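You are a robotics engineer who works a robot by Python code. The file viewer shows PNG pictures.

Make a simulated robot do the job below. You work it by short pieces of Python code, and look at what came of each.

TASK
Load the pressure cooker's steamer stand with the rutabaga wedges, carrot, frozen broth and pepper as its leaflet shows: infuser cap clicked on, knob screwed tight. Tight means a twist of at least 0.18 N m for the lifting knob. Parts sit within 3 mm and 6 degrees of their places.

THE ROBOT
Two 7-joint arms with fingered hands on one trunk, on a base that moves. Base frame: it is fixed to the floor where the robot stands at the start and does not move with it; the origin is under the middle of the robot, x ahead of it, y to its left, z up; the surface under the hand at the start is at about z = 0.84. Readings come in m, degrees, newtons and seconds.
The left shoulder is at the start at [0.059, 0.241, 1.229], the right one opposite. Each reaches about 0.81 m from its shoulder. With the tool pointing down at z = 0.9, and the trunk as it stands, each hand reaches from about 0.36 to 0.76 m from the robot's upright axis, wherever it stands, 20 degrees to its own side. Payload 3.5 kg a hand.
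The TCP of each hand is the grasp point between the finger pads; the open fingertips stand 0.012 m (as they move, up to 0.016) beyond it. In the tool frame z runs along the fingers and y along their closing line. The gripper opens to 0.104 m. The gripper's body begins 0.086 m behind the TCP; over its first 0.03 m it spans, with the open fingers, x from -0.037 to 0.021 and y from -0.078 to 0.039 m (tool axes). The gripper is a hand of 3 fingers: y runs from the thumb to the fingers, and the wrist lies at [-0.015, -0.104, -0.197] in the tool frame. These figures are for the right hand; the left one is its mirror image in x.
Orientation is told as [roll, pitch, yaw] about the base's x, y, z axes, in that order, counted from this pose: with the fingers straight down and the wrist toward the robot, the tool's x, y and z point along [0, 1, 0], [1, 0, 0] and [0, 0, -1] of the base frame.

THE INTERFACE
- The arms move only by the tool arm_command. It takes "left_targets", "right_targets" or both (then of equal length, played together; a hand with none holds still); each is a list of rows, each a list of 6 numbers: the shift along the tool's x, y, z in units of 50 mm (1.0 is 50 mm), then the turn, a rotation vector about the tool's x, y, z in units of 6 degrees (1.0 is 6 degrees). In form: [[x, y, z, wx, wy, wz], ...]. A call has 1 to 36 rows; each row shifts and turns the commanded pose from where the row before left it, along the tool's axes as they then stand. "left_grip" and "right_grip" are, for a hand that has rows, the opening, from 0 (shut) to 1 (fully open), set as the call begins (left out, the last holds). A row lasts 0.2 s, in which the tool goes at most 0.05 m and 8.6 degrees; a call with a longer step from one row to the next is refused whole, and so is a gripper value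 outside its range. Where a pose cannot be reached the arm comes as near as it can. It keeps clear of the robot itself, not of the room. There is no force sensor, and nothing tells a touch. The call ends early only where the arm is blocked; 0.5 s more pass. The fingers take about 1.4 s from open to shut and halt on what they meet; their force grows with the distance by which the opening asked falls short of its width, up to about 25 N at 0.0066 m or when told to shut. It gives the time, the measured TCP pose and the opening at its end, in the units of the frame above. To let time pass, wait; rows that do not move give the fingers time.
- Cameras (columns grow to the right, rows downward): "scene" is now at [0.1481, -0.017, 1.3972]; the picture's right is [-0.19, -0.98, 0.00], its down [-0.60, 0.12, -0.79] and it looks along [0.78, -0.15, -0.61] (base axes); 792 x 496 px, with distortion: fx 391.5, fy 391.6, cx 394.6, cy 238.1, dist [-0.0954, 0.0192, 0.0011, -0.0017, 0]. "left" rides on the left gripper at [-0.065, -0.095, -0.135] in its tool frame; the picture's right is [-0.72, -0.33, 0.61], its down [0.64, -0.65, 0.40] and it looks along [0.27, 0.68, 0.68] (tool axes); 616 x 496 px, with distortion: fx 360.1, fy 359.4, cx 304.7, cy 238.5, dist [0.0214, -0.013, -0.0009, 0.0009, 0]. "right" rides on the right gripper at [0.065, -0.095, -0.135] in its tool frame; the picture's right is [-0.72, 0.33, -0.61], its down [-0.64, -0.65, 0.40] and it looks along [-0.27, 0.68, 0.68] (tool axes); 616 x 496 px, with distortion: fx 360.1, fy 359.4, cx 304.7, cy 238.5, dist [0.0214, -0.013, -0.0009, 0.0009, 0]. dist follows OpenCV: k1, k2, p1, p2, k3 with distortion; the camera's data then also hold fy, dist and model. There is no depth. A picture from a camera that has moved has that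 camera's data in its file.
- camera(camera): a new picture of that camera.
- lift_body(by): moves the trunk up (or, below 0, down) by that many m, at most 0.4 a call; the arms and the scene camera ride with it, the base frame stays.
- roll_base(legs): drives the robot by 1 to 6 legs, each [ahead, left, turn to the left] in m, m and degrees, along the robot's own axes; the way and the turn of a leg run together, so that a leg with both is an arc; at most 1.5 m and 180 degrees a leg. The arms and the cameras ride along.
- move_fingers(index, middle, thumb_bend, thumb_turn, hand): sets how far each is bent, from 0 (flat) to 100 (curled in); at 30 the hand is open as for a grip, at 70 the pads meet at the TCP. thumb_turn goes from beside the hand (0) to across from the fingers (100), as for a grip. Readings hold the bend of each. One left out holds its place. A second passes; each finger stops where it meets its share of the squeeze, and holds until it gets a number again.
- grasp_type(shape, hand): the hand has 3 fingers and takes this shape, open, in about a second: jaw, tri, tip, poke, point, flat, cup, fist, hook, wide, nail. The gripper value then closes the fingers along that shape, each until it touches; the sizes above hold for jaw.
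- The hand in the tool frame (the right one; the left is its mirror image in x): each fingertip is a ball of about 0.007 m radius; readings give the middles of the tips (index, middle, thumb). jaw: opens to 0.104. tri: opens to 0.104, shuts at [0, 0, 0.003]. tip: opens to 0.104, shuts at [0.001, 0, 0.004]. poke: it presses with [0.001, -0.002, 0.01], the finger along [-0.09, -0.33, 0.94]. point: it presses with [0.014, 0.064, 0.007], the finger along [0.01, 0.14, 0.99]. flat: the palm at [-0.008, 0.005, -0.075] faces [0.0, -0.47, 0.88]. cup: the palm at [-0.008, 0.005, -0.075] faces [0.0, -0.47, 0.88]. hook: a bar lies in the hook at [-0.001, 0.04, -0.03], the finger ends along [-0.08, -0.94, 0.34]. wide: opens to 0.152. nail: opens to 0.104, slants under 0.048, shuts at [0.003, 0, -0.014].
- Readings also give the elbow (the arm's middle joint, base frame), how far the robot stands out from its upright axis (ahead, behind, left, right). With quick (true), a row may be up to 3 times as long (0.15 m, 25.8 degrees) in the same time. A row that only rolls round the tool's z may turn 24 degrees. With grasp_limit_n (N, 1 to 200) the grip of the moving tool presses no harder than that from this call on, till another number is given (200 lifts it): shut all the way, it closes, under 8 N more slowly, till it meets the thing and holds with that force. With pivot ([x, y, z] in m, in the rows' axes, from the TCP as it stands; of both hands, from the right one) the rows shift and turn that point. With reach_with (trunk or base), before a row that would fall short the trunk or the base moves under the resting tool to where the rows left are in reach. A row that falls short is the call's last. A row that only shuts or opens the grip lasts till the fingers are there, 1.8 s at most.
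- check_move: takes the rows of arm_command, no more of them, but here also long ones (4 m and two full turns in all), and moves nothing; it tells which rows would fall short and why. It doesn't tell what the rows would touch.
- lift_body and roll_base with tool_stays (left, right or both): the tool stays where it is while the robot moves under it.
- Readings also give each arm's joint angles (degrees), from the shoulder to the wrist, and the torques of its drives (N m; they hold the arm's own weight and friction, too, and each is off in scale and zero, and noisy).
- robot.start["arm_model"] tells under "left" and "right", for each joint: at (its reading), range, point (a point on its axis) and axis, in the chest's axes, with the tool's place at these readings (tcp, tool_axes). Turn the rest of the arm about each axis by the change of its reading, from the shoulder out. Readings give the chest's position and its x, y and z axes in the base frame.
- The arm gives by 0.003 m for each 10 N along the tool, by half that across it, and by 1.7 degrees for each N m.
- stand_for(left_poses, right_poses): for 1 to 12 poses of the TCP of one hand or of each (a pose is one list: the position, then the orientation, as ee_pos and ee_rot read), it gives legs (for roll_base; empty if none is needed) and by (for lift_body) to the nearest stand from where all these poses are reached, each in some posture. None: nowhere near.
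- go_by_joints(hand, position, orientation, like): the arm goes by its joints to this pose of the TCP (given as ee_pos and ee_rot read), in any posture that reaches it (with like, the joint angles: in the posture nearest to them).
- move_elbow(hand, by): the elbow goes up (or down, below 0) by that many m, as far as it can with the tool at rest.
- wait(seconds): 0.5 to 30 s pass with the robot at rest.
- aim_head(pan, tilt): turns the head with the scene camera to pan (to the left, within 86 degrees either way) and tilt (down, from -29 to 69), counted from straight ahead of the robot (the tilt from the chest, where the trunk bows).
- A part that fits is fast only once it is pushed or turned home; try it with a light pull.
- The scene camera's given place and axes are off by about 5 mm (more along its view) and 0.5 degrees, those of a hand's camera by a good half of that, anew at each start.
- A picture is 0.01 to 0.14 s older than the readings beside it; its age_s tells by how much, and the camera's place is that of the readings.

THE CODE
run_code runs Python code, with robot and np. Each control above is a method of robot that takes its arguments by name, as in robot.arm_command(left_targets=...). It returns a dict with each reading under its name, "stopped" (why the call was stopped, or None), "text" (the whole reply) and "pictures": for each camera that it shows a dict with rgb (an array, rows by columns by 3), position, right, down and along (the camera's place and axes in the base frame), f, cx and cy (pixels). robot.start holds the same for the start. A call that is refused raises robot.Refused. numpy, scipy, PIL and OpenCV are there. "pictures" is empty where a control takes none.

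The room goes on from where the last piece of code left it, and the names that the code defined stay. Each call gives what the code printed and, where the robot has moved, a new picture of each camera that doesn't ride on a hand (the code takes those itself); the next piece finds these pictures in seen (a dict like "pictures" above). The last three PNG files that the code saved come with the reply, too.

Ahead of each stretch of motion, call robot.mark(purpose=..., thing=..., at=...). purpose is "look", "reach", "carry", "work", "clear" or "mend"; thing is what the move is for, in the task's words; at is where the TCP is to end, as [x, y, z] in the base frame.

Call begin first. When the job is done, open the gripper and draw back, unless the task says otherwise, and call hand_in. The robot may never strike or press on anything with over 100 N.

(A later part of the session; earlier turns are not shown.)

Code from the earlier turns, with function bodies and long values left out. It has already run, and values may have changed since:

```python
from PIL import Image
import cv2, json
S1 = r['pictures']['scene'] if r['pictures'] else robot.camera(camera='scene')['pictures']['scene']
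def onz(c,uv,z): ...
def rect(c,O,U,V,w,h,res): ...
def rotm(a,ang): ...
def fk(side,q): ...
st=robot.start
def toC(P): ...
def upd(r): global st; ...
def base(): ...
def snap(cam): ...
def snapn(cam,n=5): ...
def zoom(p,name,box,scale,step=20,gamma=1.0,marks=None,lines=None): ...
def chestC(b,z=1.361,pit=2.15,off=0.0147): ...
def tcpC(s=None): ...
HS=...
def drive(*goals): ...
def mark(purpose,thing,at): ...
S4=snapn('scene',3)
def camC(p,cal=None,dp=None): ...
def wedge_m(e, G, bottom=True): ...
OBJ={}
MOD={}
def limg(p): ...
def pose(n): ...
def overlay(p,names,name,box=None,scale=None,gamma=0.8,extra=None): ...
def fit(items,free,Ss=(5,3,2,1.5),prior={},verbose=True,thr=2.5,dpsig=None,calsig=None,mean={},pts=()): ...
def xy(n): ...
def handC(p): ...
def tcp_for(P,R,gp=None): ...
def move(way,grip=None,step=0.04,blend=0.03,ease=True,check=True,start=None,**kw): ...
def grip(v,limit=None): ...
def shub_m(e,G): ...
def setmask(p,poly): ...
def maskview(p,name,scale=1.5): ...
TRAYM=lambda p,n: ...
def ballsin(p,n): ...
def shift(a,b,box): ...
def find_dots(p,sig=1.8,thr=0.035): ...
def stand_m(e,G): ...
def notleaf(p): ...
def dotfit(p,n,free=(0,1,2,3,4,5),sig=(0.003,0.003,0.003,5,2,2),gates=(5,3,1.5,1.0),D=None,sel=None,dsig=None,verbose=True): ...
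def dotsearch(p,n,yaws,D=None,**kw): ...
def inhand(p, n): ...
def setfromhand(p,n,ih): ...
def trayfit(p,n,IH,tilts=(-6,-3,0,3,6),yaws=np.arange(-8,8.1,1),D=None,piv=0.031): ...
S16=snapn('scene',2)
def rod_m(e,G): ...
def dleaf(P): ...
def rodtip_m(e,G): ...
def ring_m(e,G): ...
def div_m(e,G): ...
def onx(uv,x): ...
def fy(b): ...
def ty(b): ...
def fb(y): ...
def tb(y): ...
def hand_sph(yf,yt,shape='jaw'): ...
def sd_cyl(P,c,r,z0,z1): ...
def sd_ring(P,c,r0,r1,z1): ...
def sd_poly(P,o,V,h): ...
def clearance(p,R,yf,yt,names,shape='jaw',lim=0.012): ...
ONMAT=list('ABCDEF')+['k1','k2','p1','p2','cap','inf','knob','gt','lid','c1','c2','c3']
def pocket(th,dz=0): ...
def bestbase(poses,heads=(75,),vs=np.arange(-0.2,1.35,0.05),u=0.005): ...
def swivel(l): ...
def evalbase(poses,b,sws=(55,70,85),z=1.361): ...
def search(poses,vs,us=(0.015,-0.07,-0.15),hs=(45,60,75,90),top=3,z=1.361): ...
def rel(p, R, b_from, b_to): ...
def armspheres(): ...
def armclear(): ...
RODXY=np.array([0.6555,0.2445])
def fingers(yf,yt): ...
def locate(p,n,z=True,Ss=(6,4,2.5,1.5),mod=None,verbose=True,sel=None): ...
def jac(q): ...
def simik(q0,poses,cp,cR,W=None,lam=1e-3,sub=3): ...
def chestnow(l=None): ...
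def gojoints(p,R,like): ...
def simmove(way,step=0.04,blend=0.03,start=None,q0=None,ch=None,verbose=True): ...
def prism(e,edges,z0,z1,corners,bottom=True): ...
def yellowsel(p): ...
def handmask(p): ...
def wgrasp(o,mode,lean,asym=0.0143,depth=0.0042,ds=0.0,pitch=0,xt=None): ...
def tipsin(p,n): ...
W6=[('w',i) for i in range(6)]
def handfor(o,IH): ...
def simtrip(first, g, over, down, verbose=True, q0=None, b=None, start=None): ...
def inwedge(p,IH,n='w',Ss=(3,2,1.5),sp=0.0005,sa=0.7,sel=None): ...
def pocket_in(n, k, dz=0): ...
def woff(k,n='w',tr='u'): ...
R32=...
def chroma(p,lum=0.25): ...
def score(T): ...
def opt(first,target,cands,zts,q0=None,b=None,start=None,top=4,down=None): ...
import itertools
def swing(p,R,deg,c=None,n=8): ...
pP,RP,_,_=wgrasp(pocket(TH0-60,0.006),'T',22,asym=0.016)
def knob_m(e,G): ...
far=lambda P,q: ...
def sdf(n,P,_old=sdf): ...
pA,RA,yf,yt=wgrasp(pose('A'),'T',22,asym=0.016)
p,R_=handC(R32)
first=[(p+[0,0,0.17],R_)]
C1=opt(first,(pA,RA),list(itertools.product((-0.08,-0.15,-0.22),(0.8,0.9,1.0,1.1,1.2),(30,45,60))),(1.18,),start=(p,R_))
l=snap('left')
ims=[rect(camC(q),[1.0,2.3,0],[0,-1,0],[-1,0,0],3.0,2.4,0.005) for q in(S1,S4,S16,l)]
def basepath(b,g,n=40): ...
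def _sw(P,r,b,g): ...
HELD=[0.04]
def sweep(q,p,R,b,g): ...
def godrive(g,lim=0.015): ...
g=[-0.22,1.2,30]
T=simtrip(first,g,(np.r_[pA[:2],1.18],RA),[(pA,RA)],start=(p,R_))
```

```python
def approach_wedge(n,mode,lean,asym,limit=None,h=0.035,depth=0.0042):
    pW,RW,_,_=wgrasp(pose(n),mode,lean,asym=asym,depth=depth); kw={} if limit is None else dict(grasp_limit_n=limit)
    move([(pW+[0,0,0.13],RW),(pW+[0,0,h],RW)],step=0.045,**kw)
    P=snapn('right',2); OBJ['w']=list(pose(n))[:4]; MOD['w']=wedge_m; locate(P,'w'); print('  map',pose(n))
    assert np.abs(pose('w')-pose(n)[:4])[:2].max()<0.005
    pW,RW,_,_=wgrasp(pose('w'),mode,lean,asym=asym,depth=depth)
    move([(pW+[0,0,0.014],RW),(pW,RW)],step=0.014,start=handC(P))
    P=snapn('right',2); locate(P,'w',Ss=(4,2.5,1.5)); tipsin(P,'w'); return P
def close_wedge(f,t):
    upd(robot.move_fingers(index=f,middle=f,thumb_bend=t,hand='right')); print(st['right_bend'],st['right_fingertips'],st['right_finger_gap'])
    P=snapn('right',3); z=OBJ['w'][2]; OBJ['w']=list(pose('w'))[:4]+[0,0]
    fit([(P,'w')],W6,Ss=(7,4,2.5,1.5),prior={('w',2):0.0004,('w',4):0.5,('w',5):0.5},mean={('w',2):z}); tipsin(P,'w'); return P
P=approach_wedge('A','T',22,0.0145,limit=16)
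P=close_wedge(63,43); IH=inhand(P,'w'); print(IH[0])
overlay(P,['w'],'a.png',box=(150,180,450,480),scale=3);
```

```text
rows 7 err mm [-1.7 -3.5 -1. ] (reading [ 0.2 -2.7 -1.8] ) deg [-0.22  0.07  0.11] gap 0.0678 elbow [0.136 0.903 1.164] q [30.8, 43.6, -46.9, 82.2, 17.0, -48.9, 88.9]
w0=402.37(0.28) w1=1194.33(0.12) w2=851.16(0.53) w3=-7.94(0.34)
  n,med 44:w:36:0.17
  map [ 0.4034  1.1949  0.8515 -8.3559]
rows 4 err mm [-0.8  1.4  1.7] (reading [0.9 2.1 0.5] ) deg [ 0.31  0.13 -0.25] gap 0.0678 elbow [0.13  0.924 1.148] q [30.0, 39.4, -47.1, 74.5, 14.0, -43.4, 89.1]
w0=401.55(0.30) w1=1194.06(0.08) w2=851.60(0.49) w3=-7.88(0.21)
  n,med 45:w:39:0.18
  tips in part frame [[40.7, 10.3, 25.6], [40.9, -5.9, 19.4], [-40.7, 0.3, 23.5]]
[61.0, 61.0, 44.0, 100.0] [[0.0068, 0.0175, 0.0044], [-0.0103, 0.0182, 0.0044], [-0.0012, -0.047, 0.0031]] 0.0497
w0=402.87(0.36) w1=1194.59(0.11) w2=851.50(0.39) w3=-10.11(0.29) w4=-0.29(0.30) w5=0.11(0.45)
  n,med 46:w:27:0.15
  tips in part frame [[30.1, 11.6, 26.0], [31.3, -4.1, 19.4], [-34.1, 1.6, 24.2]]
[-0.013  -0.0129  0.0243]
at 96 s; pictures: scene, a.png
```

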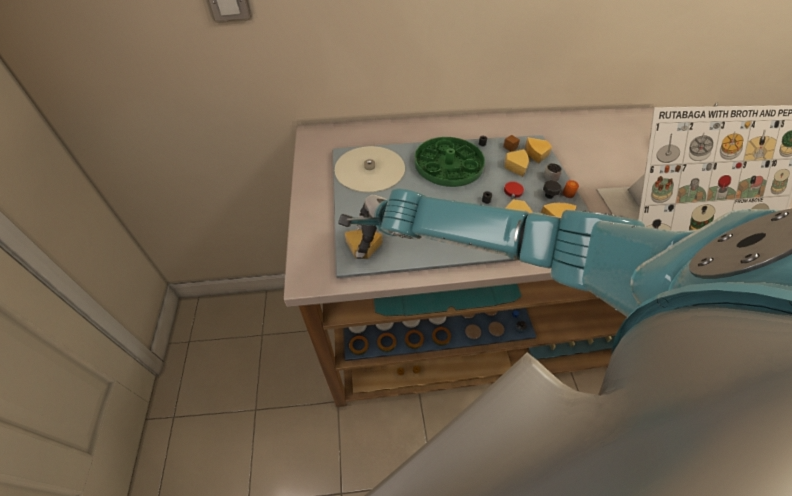

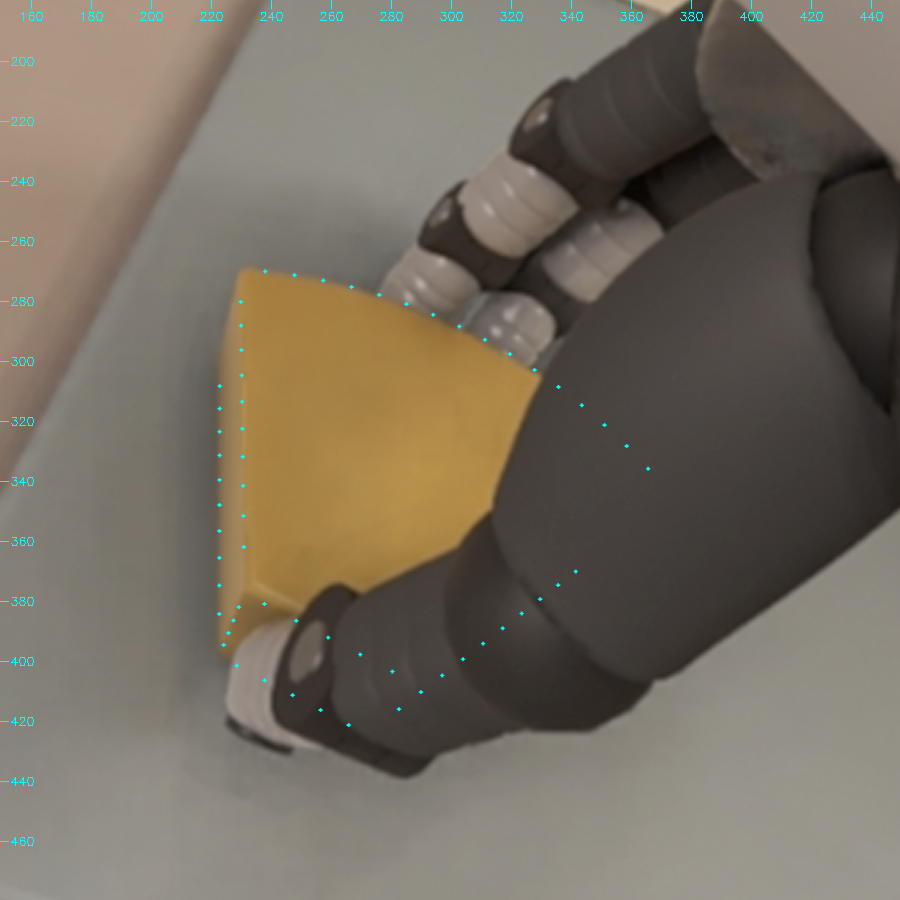

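```python
def clearance2(p,R,T,names,lim=0.012):
    T=np.array(T); sh='jaw' if T[1][2]>-0.02 else 'tip'; H=hand_sph(T[0][1],T[2][1],sh); H['thumb'][:,0]+=(T[2][0]-0.001)*np.clip(1+H['thumb'][:,2]/0.09,0,1); out=[]
    for k,S in H.items():
        P=p+S[:,:3]@R.T
        for n in names:
            d=(sdf(n,P)-S[:,3]).min()
            if d<lim: out.append((round(float(d*1000),1),k,n))
    return sorted(out)
OBJ['tray']=[0.6555,0.2447,0.8590,16.13,0,0]
pP,RP=handfor(pocket_in('tray',-1,0.0055),IH); print(clearance2(pP,RP,st['right_fingertips'],['hub','rod','rim','ring','leaf','B']))
p,R_=handC(P)
C=opt([(p+[0,0,0.06],R_)],(pP,RP),list(itertools.product((0.015,),(0.08,0.12,0.16),(50,55,60))),(1.08,1.18),start=(p,R_),top=4,down=[(pP,RP)]+swing(pP,RP,60))
```

```text
[(2.2, 'thumb', 'hub'), (2.4, 'middle', 'rim'), (7.0, 'thumb', 'rod'), (8.9, 'index', 'rim'), (10.7, 'thumb', 'B')]
0.52 g [ 0.015  0.12  55.   ] zt 1.18 m 31 leaf 0.049 wall 0.114 rod 0.136 err 0.0000 q2 75 dq 27 q [ 43.  44. -49.  33. 113. -39. -35.]
0.46 g [ 0.015  0.08  60.   ] zt 1.18 m 32 leaf 0.050 wall 0.114 rod 0.136 err 0.0000 q2 77 dq 30 q [ 42.  47. -48.  35. 114. -36. -32.]
0.38 g [ 0.015  0.16  55.   ] zt 1.18 m 35 leaf 0.049 wall 0.114 rod 0.136 err 0.0000 q2 88 dq 37 q [ 39.  52. -52.  41. 121. -37. -36.]
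0.36 g [ 0.015  0.16  50.   ] zt 1.18 m 27 leaf 0.046 wall 0.114 rod 0.137 err 0.0000 q2 72 dq 27 q [ 46.  41. -48.  30. 112. -43. -40.]
at 96 s; pictures: none, as the robot has not moved
```

```python
for T in C[:3]: print(T['g'],T['c']['Q'][-10:].round(0))
T=C[0]; g=T['g']
mark("carry","rutabaga wedge",pP)
move(T['way'],step=0.045,blend=0.05,start=(p,R_))
godrive(g)
def look_place(k,IH,sel=None,name=None):
    P=snapn('right',2); dotfit(P,'u',sig=(0.002,0.002,0.0012,3,1.5,1.5)); setfromhand(P,'w',IH); Q=chroma(P,lum=0.6)
    fit([(Q,'w',wedge_m,sel)],W6,Ss=(3,2,1.5),prior={('w',0):0.0008,('w',1):0.0008,('w',2):0.0005,('w',3):1.5,('w',4):0.7,('w',5):0.7},verbose=2)
    pp,R_=handC(P); print('  in-hand change',((inhand(P,'w')[0]-IH[0])*1000).round(1)); e,r=woff(k)
    if name: overlay(P,['w','u',('u',div_m),('u',ring_m)],name,box=(40,150,500,496),scale=2.6)
    return P,e,r
simmove([(pP+[0,0,0.16],RP),(pP+[0,0,0.04],RP)])
move([(pP+[0,0,0.16],RP),(pP+[0,0,0.04],RP)],step=0.035); print(armclear())
P,e,r=look_place(-1,IH,name='a.png')
```

```text
[0.015, 0.12, 55] [[ 22.  54. -39.  74.  17. -43. 103.]
 [ 24.  55. -42.  71.  22. -37.  95.]
 [ 27.  56. -46.  68.  30. -31.  86.]
 [ 31.  56. -51.  65.  40. -25.  74.]
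 [ 36.  57. -59.  61.  57. -19.  57.]
 [ 41.  56. -66.  56.  82. -16.  30.]
 [ 40.  54. -61.  51. 100. -21.   3.]
 [ 40.  50. -54.  45. 108. -28. -15.]
 [ 42.  46. -50.  38. 112. -35. -29.]
 [ 43.  44. -49.  33. 113. -39. -35.]]
[0.015, 0.08, 60] [[ 21.  56. -39.  74.  17. -45. 108.]
 [ 22.  56. -41.  71.  21. -38. 100.]
 [ 25.  57. -44.  69.  27. -32.  92.]
 [ 28.  58. -49.  65.  36. -26.  80.]
 [ 34.  58. -57.  61.  51. -20.  65.]
 [ 40.  58. -65.  57.  74. -16.  41.]
 [ 40.  56. -63.  52.  98. -18.  10.]
 [ 39.  52. -55.  46. 108. -25. -11.]
 [ 40.  49. -50.  39. 112. -33. -26.]
 [ 42.  47. -48.  35. 114. -36. -32.]]
[0.015, 0.16, 55] [[ 17.  61. -41.  78.  18. -40. 109.]
 [ 19.  62. -43.  75.  23. -33. 101.]
 [ 23.  62. -48.  72.  29. -26.  91.]
 [ 28.  63. -55.  69.  40. -20.  79.]
 [ 36.  63. -66.  65.  59. -14.  61.]
 [ 43.  63. -77.  61.  95. -10.  24.]
 [ 38.  60. -64.  56. 112. -18.  -4.]
 [ 36.  57. -57.  51. 117. -26. -20.]
 [ 37.  53. -53.  45. 120. -33. -32.]
 [ 39.  52. -52.  41. 121. -37. -36.]]
rows 10 err mm [-1.1  4.  -1.3] (reading [ 1.5  4.3 -1. ] ) deg [-0.09 -0.1   0.09] gap 0.0496 elbow [0.144 0.801 1.296] q [40.7, 73.6, -28.7, 102.8, 43.7, -80.1, 92.1]
sweep clearance leaf, wall, rod [0.06  0.119 0.136]
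base [-0.006  0.14  54.4  ]
sim q [ 22.  61. -37.  78.  24. -46. 101.] err 0.0000 margin 34 (j6) leaf 0.048 wall 0.119 q2max 74 dq 6 elb [ 0.46 -0.05  1.21]
rows 9 err mm [-0.7  1.1 -0.8] (reading [-0.3  2.5 -0.7] ) deg [-0.15 -0.24  0.06] gap 0.0495 elbow [ 0.459 -0.057  1.212] q [22.1, 60.3, -37.4, 78.1, 23.5, -46.2, 101.2]
(0.046, 0.119)
dots 47 u 21 of 48 med 0.19 [654.44 244.28 858.43] [16.01 -0.37  0.01] sd [0.05 0.07 0.24 0.05 0.27 0.46]
w0=709.77(0.38) w1=234.85(0.13) w2=906.49(0.45) w3=-11.19(0.28) w4=-0.09(0.36) w5=-0.14(0.63)
  in-hand change [ 0.3 -0.6  0.3]
  in pocket -1: radial, tangential, height mm [-0.4  1.7 45. ] deg [ 0.3 -0.1  0.5]
at 106 s; pictures: scene, a.png
```

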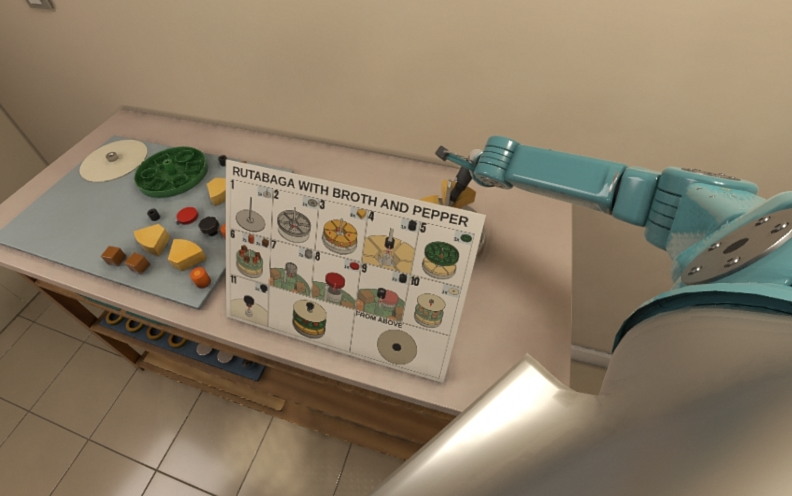

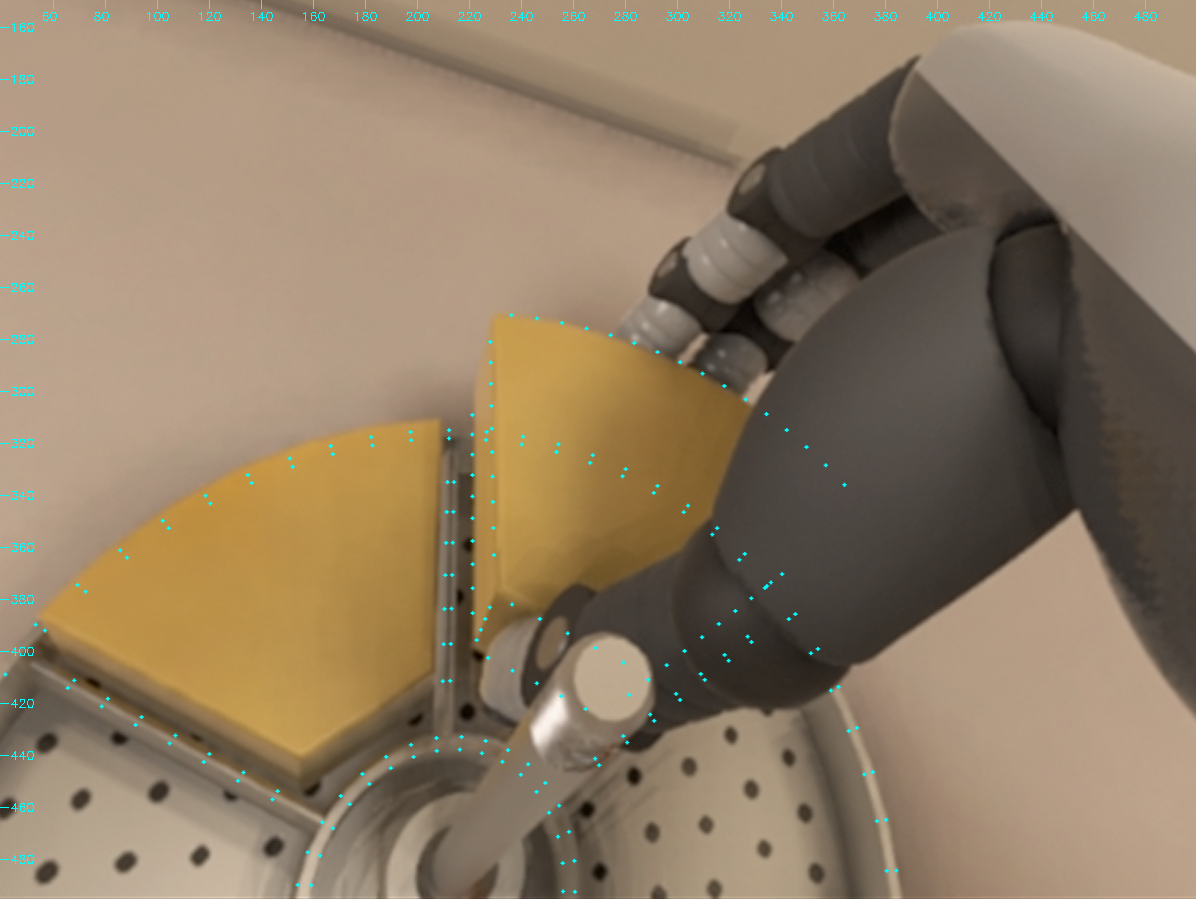

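```python
def wtop_m(e,G): return wedge_m(e,G,bottom=False)[:4]
def placed(P,k,n,sel=None,init=None):
    OBJ[n]=list(pocket_in('u',k)); Q=chroma(P,lum=0.6); fit([(Q,n,wtop_m,sel)],[(n,0),(n,1),(n,3)],Ss=(5,3,2,1.5),verbose=False); return woff(k,n)
placed(P,0,'B'); overlay(P,[('B',wtop_m)],'b.png',box=(40,290,240,470),scale=5)
IH1=inhand(P,'w'); pP,RP=handfor(pocket_in('u',-1,0.020),IH1); p,R_=handC(P)
move([(p+(pP-p)*[0.8,0.8,1],RP)],step=0.012,start=(p,R_))
P,e,r=look_place(-1,IH,name='a.png')
```

```text
in pocket 0: radial, tangential, height mm [ 1.3 -0.   0. ] deg [-0.   0.   0.4]
rows 4 err mm [-0.9  1.   0.1] (reading [0.1 0.9 0.1] ) deg [ 0.19  0.25 -0.02] gap 0.0495 elbow [ 0.453 -0.045  1.198] q [22.0, 57.0, -37.7, 73.3, 21.6, -43.8, 101.0]
dots 48 u 17 of 40 med 0.17 [653.9  245.1  858.45] [16.07  0.08 -0.31] sd [0.05 0.08 0.24 0.05 0.3  0.69]
w0=708.91(0.37) w1=234.14(0.12) w2=881.59(0.44) w3=-11.73(0.25) w4=-0.59(0.31) w5=0.13(0.60)
  in-hand change [ 0.2 -0.4  0.2]
  in pocket -1: radial, tangential, height mm [-0.3  0.5 19.9] deg [-0.8  0.3 -0.1]
at 107 s; pictures: scene, b.png, a.png
```

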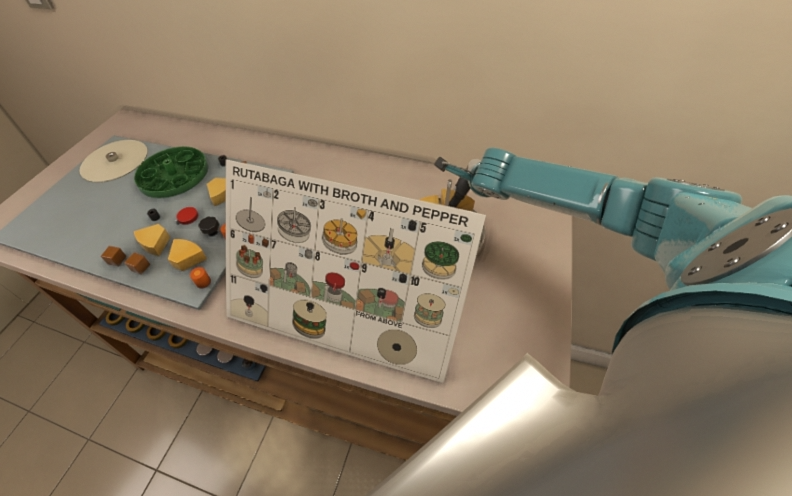

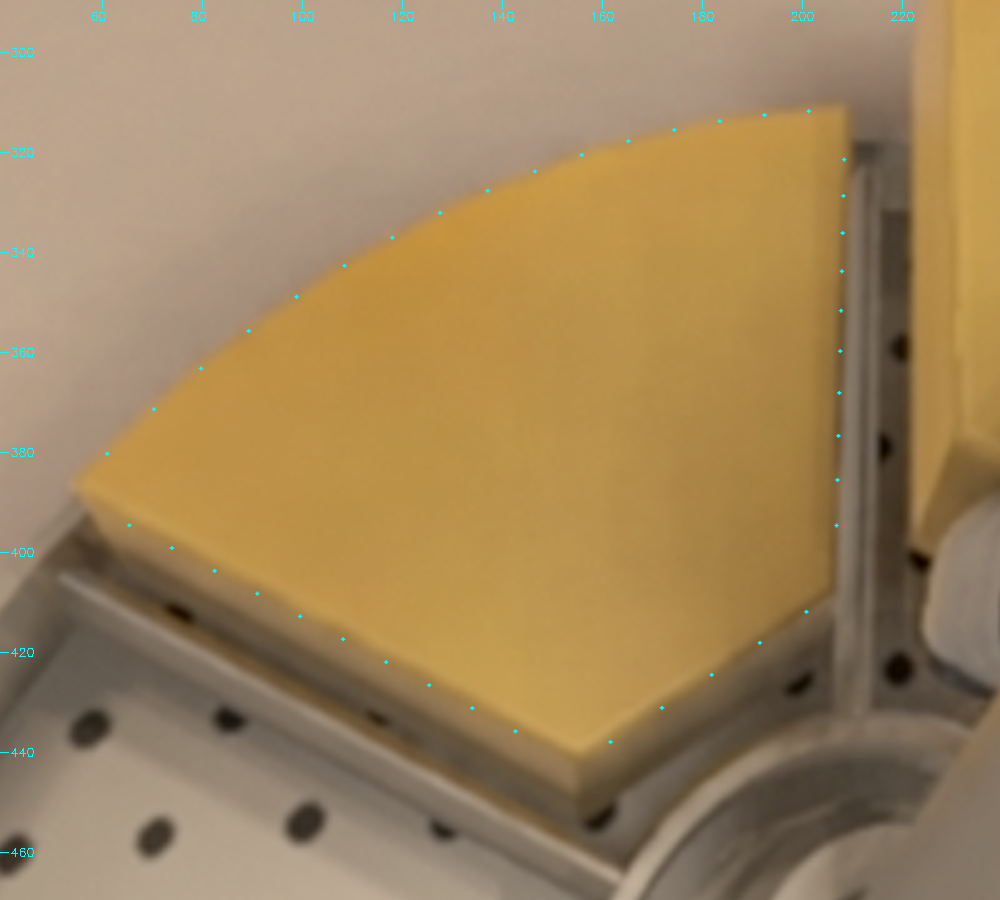

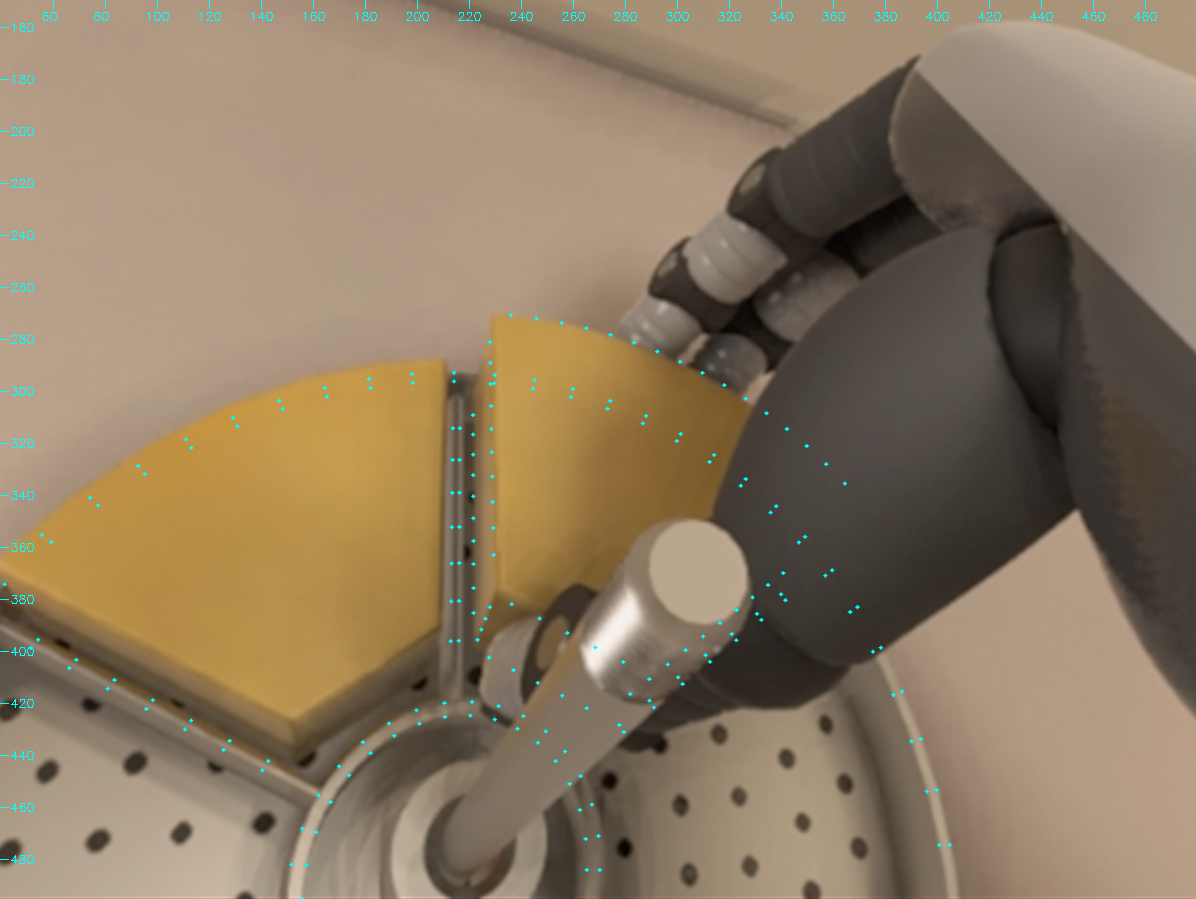

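```python
IH1=inhand(P,'w'); pP,RP=handfor(pocket_in('u',-1,0.0058),IH1); p,R_=handC(P); p1=p+(pP-p)*[0.7,0.7,1]
sw=swing(p1,R_,59,n=16); simmove([(p1,R_)]+sw,step=0.02,blend=0.002,start=(p,R_))
move([(p1,R_)],step=0.006,start=(p,R_))
P,e,r=look_place(-1,IH)
assert abs(e[:2]).max()<2 and 3.5<e[2]<8
mark("work","steel tray (turn by one pocket)",sw[-1][0])
p,R_=handC(P); sw=swing(p,R_,59,n=16)
move(sw,step=0.02,blend=0.002,start=(p,R_))
P=snapn('right',2); y0=OBJ['u'][3]; dotsearch(P,'u',y0+np.arange(50,61,0.5),sig=(0.002,0.002,0.0012,3,1.5,1.5))
P,e,r=look_place(-1,IH,name='a.png')
```

```text
sim q [ 47.  41. -41.  21. 110. -45. -43.] err 0.0000 margin 19 (j4) leaf 0.042 wall 0.115 q2max 57 dq 14 elb [0.46 0.08 1.2 ]
rows 4 err mm [-1.5 -1.4 -1. ] (reading [1.  0.6 0.4] ) deg [-0.02  0.05 -0.06] gap 0.0495 elbow [ 0.451 -0.039  1.187] q [21.8, 55.3, -37.8, 70.6, 20.3, -41.9, 101.1]
dots 49 u 16 of 33 med 0.16 [652.7  244.79 857.33] [14.7  -0.11 -0.39] sd [0.06 0.07 0.22 0.05 0.29 0.73]
w0=707.26(0.36) w1=232.62(0.12) w2=866.62(0.44) w3=-11.52(0.22) w4=0.18(0.33) w5=0.52(0.58)
  in-hand change [ 0.6 -0.7  0.4]
  in pocket -1: radial, tangential, height mm [-0.5  0.5  5.9] deg [0.1 0.9 1.5]
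rows 19 err mm [4.  2.6 1.7] (reading [3.9 1.8 2.1] ) deg [ 0.11 -0.21 -0.23] gap 0.0495 elbow [0.464 0.096 1.209] q [50.8, 37.7, -40.6, 12.0, 111.2, -46.7, -48.9]
dots 50 u 5 of 37 med 0.09 [656.17 246.41 857.3 ] [72.99 -0.35  0.68] sd [0.11 0.15 0.83 0.16 0.88 0.58]
dots 51 u 17 of 37 med 0.17 [656.25 246.23 858.46] [72.96 -0.4  -0.02] sd [0.06 0.06 0.22 0.05 0.63 0.3 ]
w0=695.91(0.21) w1=287.33(0.34) w2=868.13(0.45) w3=46.14(0.27) w4=-0.28(0.64) w5=-0.67(0.36)
  in-hand change [-0.3 -0.8  0.2]
  in pocket -1: radial, tangential, height mm [0.6 0.8 6.9] deg [-0.4 -0.5  0.9]
at 113 s; pictures: scene, a.png
```

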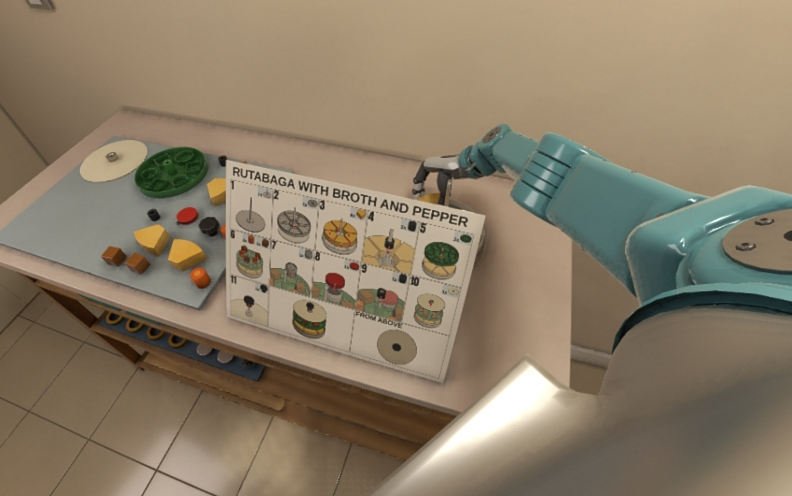

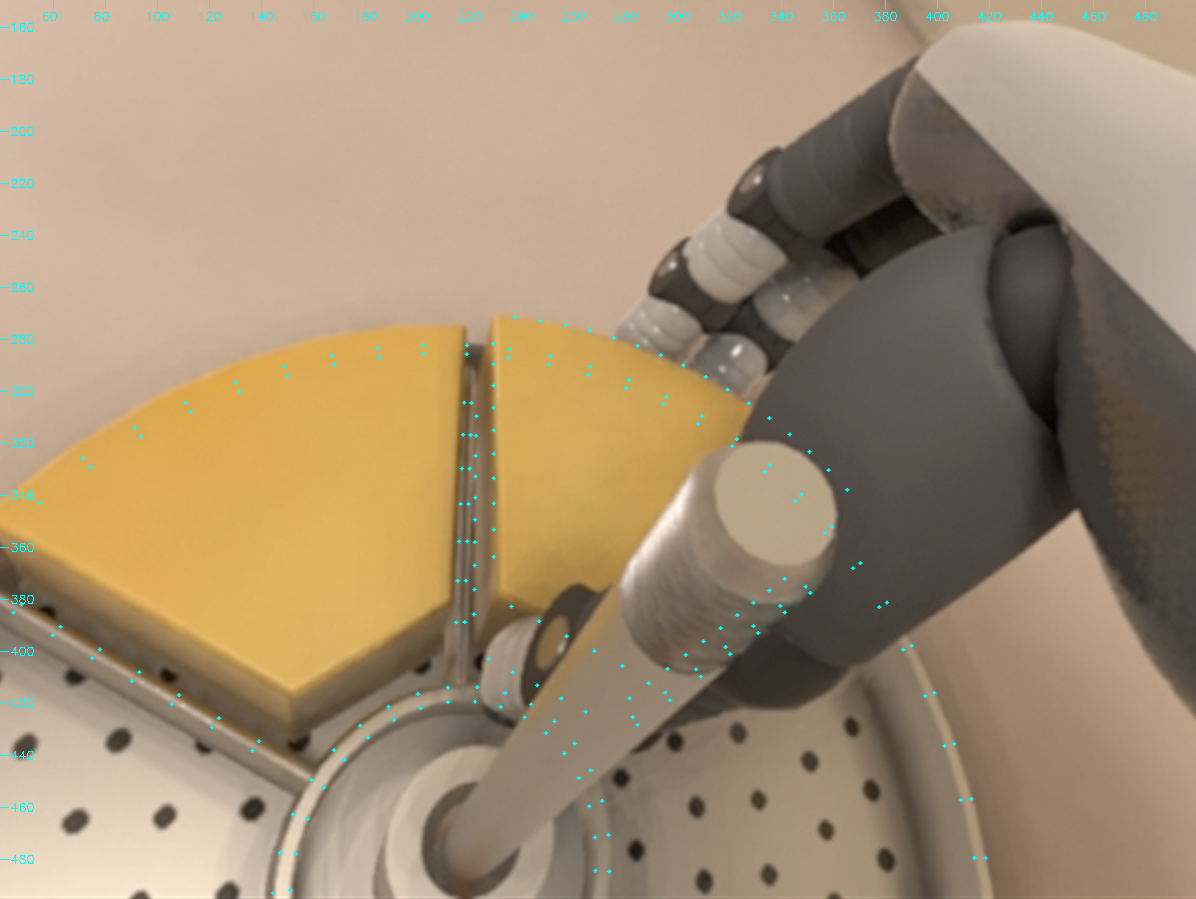

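```python
mark("clear","rutabaga wedge",handC(P)[0]+[0,0,0.18])
upd(robot.move_fingers(index=56,middle=56,thumb_bend=37,hand='right')); print(st['right_bend'],st['right_fingertips'])
P=snapn('right',2); dotfit(P,'u',sig=(0.002,0.002,0.0012,3,1.5,1.5)); placed(P,0,'B'); placed(P,-1,'A'); ONMAT.remove('A')
overlay(P,[('A',wtop_m),('B',wtop_m),'u'],'a.png',box=(20,240,440,496),scale=3)
p,R_=handC(P); first=[(p+[0,0,0.17],R_)]
pF,RF,yf,yt=wgrasp(pose('F'),'T',22,asym=0.0145); print(clearance2(pF,RF,[[0.006,0.025,0.004],[-0.011,0.025,0.004],[-0.004,-0.054,0.003]],[k for k in ONMAT if k!='F']+['leaf']))
C1=opt(first,(pF,RF),list(itertools.product((-0.15,-0.22),(0.5,0.6,0.7,0.8,0.9),(15,30,45,60))),(1.18,),start=(p,R_))
```

```text
[56.0, 56.0, 38.0, 100.0] [[0.0061, 0.0254, 0.004], [-0.0115, 0.0242, 0.004], [-0.0033, -0.0522, 0.0023]]
dots 52 u 14 of 33 med 0.18 [655.63 245.03 858.83] [72.36 -1.14  0.37] sd [0.07 0.06 0.25 0.05 0.76 0.36]
  in pocket 0: radial, tangential, height mm [ 1.3 -1.3  0. ] deg [-0.   0.  -0.4]
  in pocket -1: radial, tangential, height mm [-0.2  0.9  0. ] deg [-0.  -0.   2.4]
[(7.8, 'middle', 'knob'), (8.2, 'index', 'knob')]
0.23 g [-0.22  0.5  60.  ] zt 1.18 m 10 leaf 0.044 wall 0.139 rod 0.145 err 0.0000 q2 73 dq 20 q [ 40.  47. -64.  66.  16. -48. 119.]
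0.22 g [-0.22  0.9  30.  ] zt 1.18 m 10 leaf 0.035 wall 0.139 rod 0.131 err 0.0000 q2 83 dq 19 q [ 33.  59. -63.  69.  34. -20.  83.]
0.22 g [-0.22  0.9  15.  ] zt 1.18 m 10 leaf 0.035 wall 0.139 rod 0.223 err 0.0000 q2 65 dq 19 q [ 48.  35. -66.  48.  56. -22.  47.]
0.22 g [-0.22  0.6  45.  ] zt 1.18 m 10 leaf 0.038 wall 0.139 rod 0.183 err 0.0000 q2 69 dq 20 q [ 43.  41. -66.  65.  16. -44. 108.]
at 114 s; pictures: scene, a.png
```

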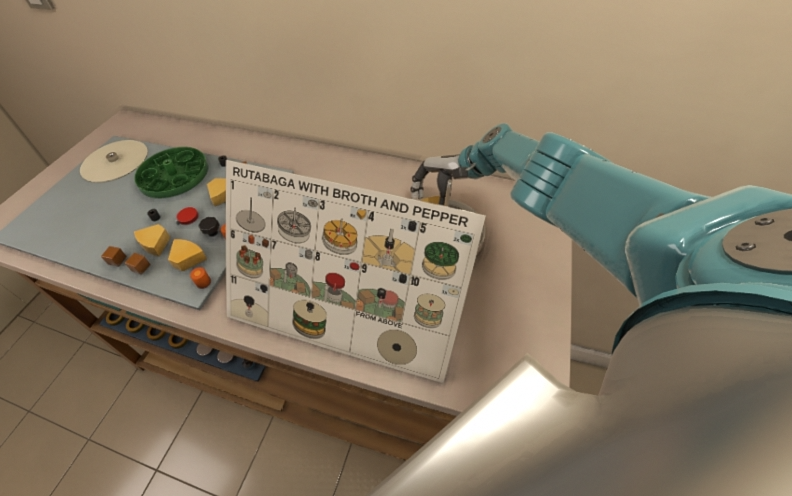

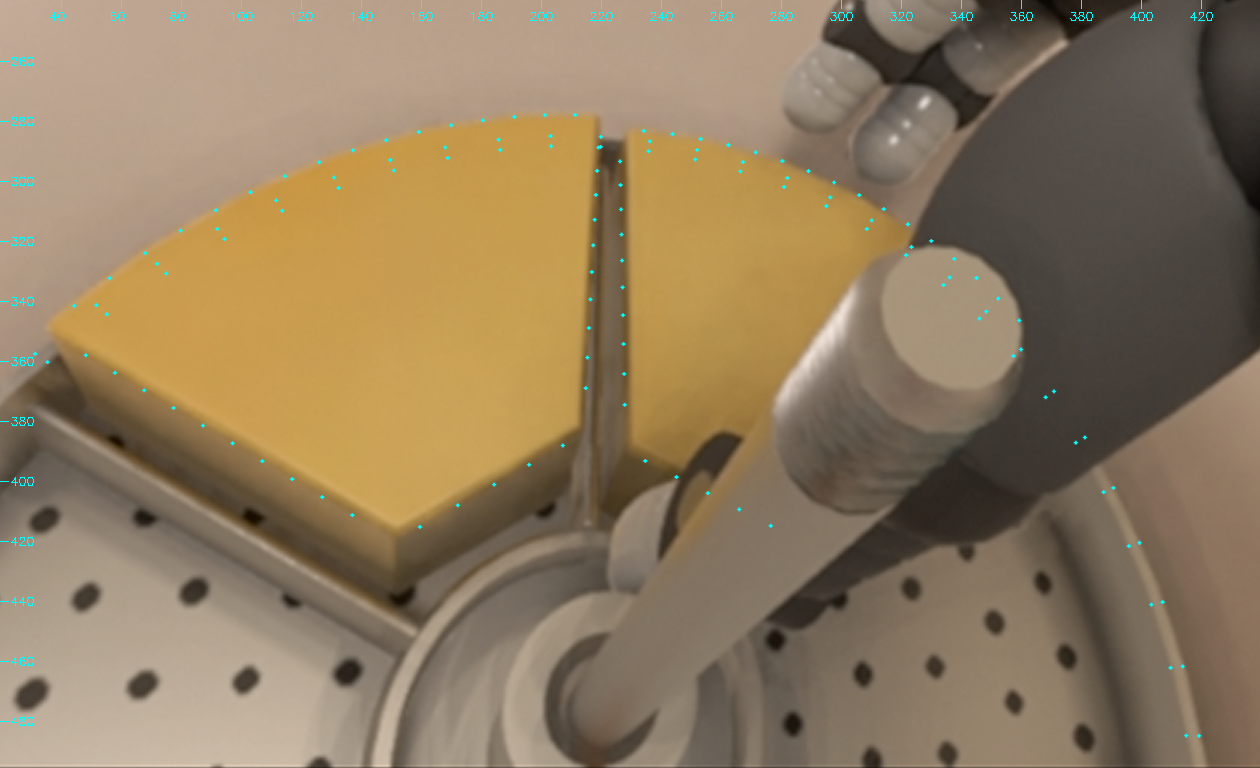

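```python
OBJ['tray']=[0.6555,0.2447,0.8588,72.4,0,0]
g=[-0.22,0.8,30]; T=simtrip(first,g,(np.r_[pF[:2],1.18],RF),[(pF,RF)],start=(p,R_))
assert T['leaf']>0.03 and T['err']<0.002
move(T['way'],step=0.045,blend=0.05,start=(p,R_))
mark("reach","rutabaga wedge",pF)
print(st['right_bend'],st['right_fingertips'])
godrive(g)
P=approach_wedge('F','T',22,0.0145)
overlay(P,['w','knob','E'],'a.png',box=(100,150,450,480),scale=3);
```

```text
sim q [ 63.  67. -54. 102.  54. -69.  76.] err 0.0000 margin 10 (j4) leaf 0.044 wall 0.139 q2max 71 dq 20 elb [ 0.5  -0.02  1.31]
sim q [ 39.  48. -63.  69.  25. -31.  89.] err 0.0000 margin 42 (j4) leaf 0.061 wall 0.392 q2max 66 dq 7 elb [0.16 0.5  1.19]
sweep [0.035 0.211 0.168]
rows 9 err mm [-0.9  0.2 -0.2] (reading [-1.7  2.   0.2] ) deg [-0.17 -0.03  0.39] gap 0.0608 elbow [ 0.502 -0.02   1.304] q [64.4, 67.5, -54.4, 101.8, 54.6, -68.7, 75.4]
[56.0, 56.0, 35.0, 100.0] [[0.0061, 0.0254, 0.004], [-0.0115, 0.0242, 0.004], [-0.0036, -0.0502, 0.0039]]
sweep clearance leaf, wall, rod [0.035 0.212 0.169]
base [-0.21   0.801 29.6  ]
rows 7 err mm [-0.   2.1 -1.3] (reading [ 2.3  3.4 -0.7] ) deg [0.   0.05 0.16] gap 0.0608 elbow [0.164 0.483 1.2  ] q [39.9, 51.8, -62.3, 78.4, 26.5, -37.2, 89.3]
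w0=433.77(0.45) w1=742.53(0.13) w2=851.76(0.78) w3=-6.35(0.28)
  n,med 53:w:37:0.09
  map [ 0.4346  0.7447  0.8515 -5.5741]
rows 4 err mm [ 0.9 -2.5 -1.8] (reading [ 1.5 -1.  -0.3] ) deg [-0.09  0.02 -0.46] gap 0.0607 elbow [0.157 0.492 1.184] q [37.0, 48.5, -61.4, 72.3, 22.8, -33.3, 91.1]
w0=434.82(0.30) w1=742.80(0.08) w2=852.00(0.49) w3=-6.03(0.19)
  n,med 54:w:37:0.15
  tips in part frame [[40.1, 5.5, 22.5], [38.7, -10.8, 15.9], [-35.4, -2.7, 20.0]]
at 125 s; pictures: scene, a.png
```

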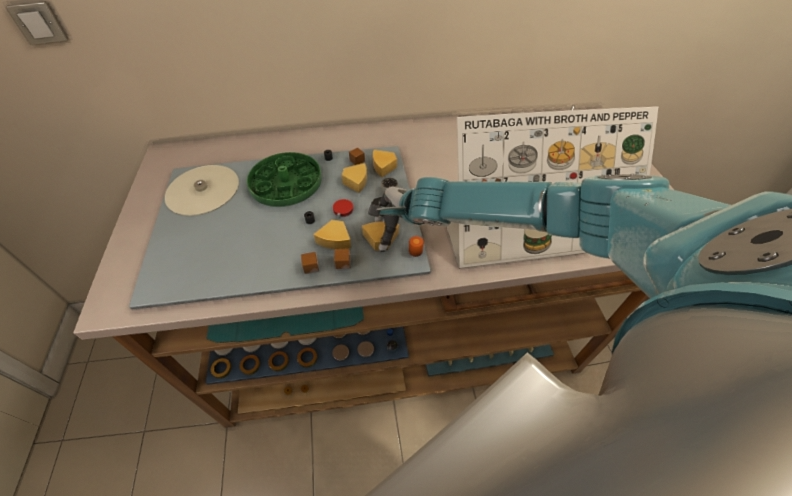

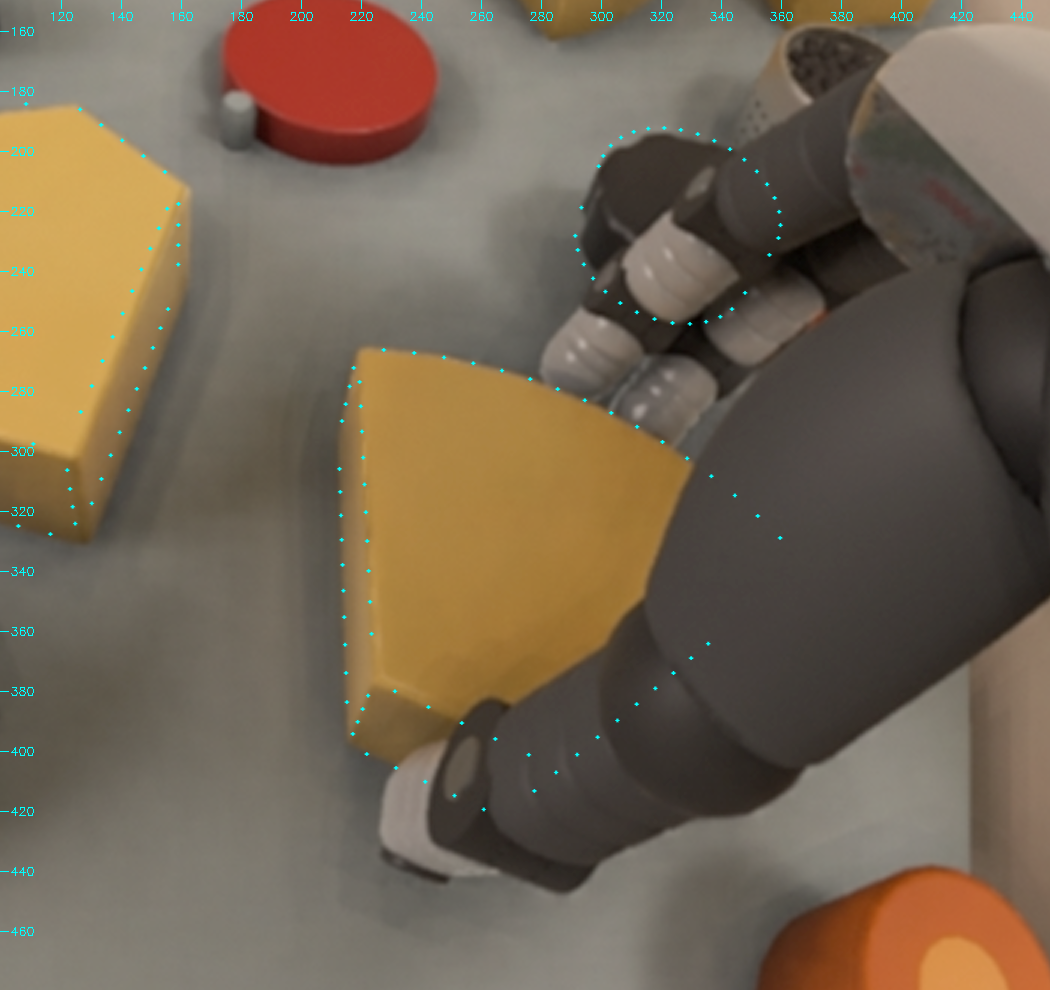

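```python
zoom(P,'b.png',(150,135,260,225),9,gamma=0.7); PF_=P
p,R_=handC(P); s_=np.array([-np.sin(np.radians(-6)),np.cos(np.radians(-6)),0])
move([(p+[0,0,0.0025]+s_*0.001,R_)],start=(p,R_))
P=close_wedge(63,42.5); IH=inhand(P,'w'); print(IH[0])
pP,RP=handfor(pocket_in('tray',-2,0.0058),IH); print(clearance2(pP,RP,st['right_fingertips'],['hub','rod','rim','ring','leaf']))
p,R_=handC(P)
C=opt([(p+[-0.01,0,0.05],R_),(p+[-0.01,0.03,0.2],R_)],(pP,RP),list(itertools.product((0.02,),(0.08,0.12,0.16),(52,57,62))),(1.18,),start=(p,R_),top=4,down=[(pP,RP)]+swing(pP,RP,62))
```

```text
rows 1 err mm [-1.4  0.5  1.3] (reading [0.  0.7 0.9] ) deg [ 0.1  -0.    0.08] gap 0.0608 elbow [0.158 0.494 1.184] q [37.1, 48.9, -61.3, 73.0, 23.0, -33.8, 91.1]
[61.0, 62.0, 37.0, 99.0] [[0.0062, 0.017, 0.0051], [-0.0114, 0.0158, 0.0045], [-0.0015, -0.0492, 0.0036]] 0.0513
w0=433.06(0.31) w1=745.51(0.12) w2=851.80(0.37) w3=-7.54(0.34) w4=-0.24(0.28) w5=0.26(0.37)
  n,med 55:w:28:0.14
  tips in part frame [[32.2, 5.7, 26.1], [31.2, -10.8, 20.0], [-33.9, -2.9, 24.3]]
[-0.0085 -0.0154  0.0271]
[(3.6, 'thumb', 'hub'), (3.8, 'middle', 'rim'), (9.9, 'thumb', 'rod'), (10.3, 'index', 'rim')]
0.32 g [ 0.02  0.12 62.  ] zt 1.18 m 18 leaf 0.033 wall 0.112 rod 0.130 err 0.0000 q2 96 dq 17 q [  69.   60. -128.   50.   31.   23.  104.]
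0.25 g [ 0.02  0.16 62.  ] zt 1.18 m 25 leaf 0.033 wall 0.112 rod 0.129 err 0.0000 q2 106 dq 8 q [ 50.  68. -96.  54.  -0.  22. 118.]
0.04 g [ 0.02  0.12 52.  ] zt 1.18 m 29 leaf 0.035 wall 0.112 rod 0.132 err 0.0000 q2 73 dq 37 q [ 49.  42. -63.  32. 122. -35. -34.]
-0.01 g [ 0.02  0.16 57.  ] zt 1.18 m 11 leaf 0.033 wall 0.112 rod 0.130 err 0.0000 q2 94 dq 19 q [  72.   56. -136.   49.   36.   26.  100.]
at 127 s; pictures: scene, b.png
```

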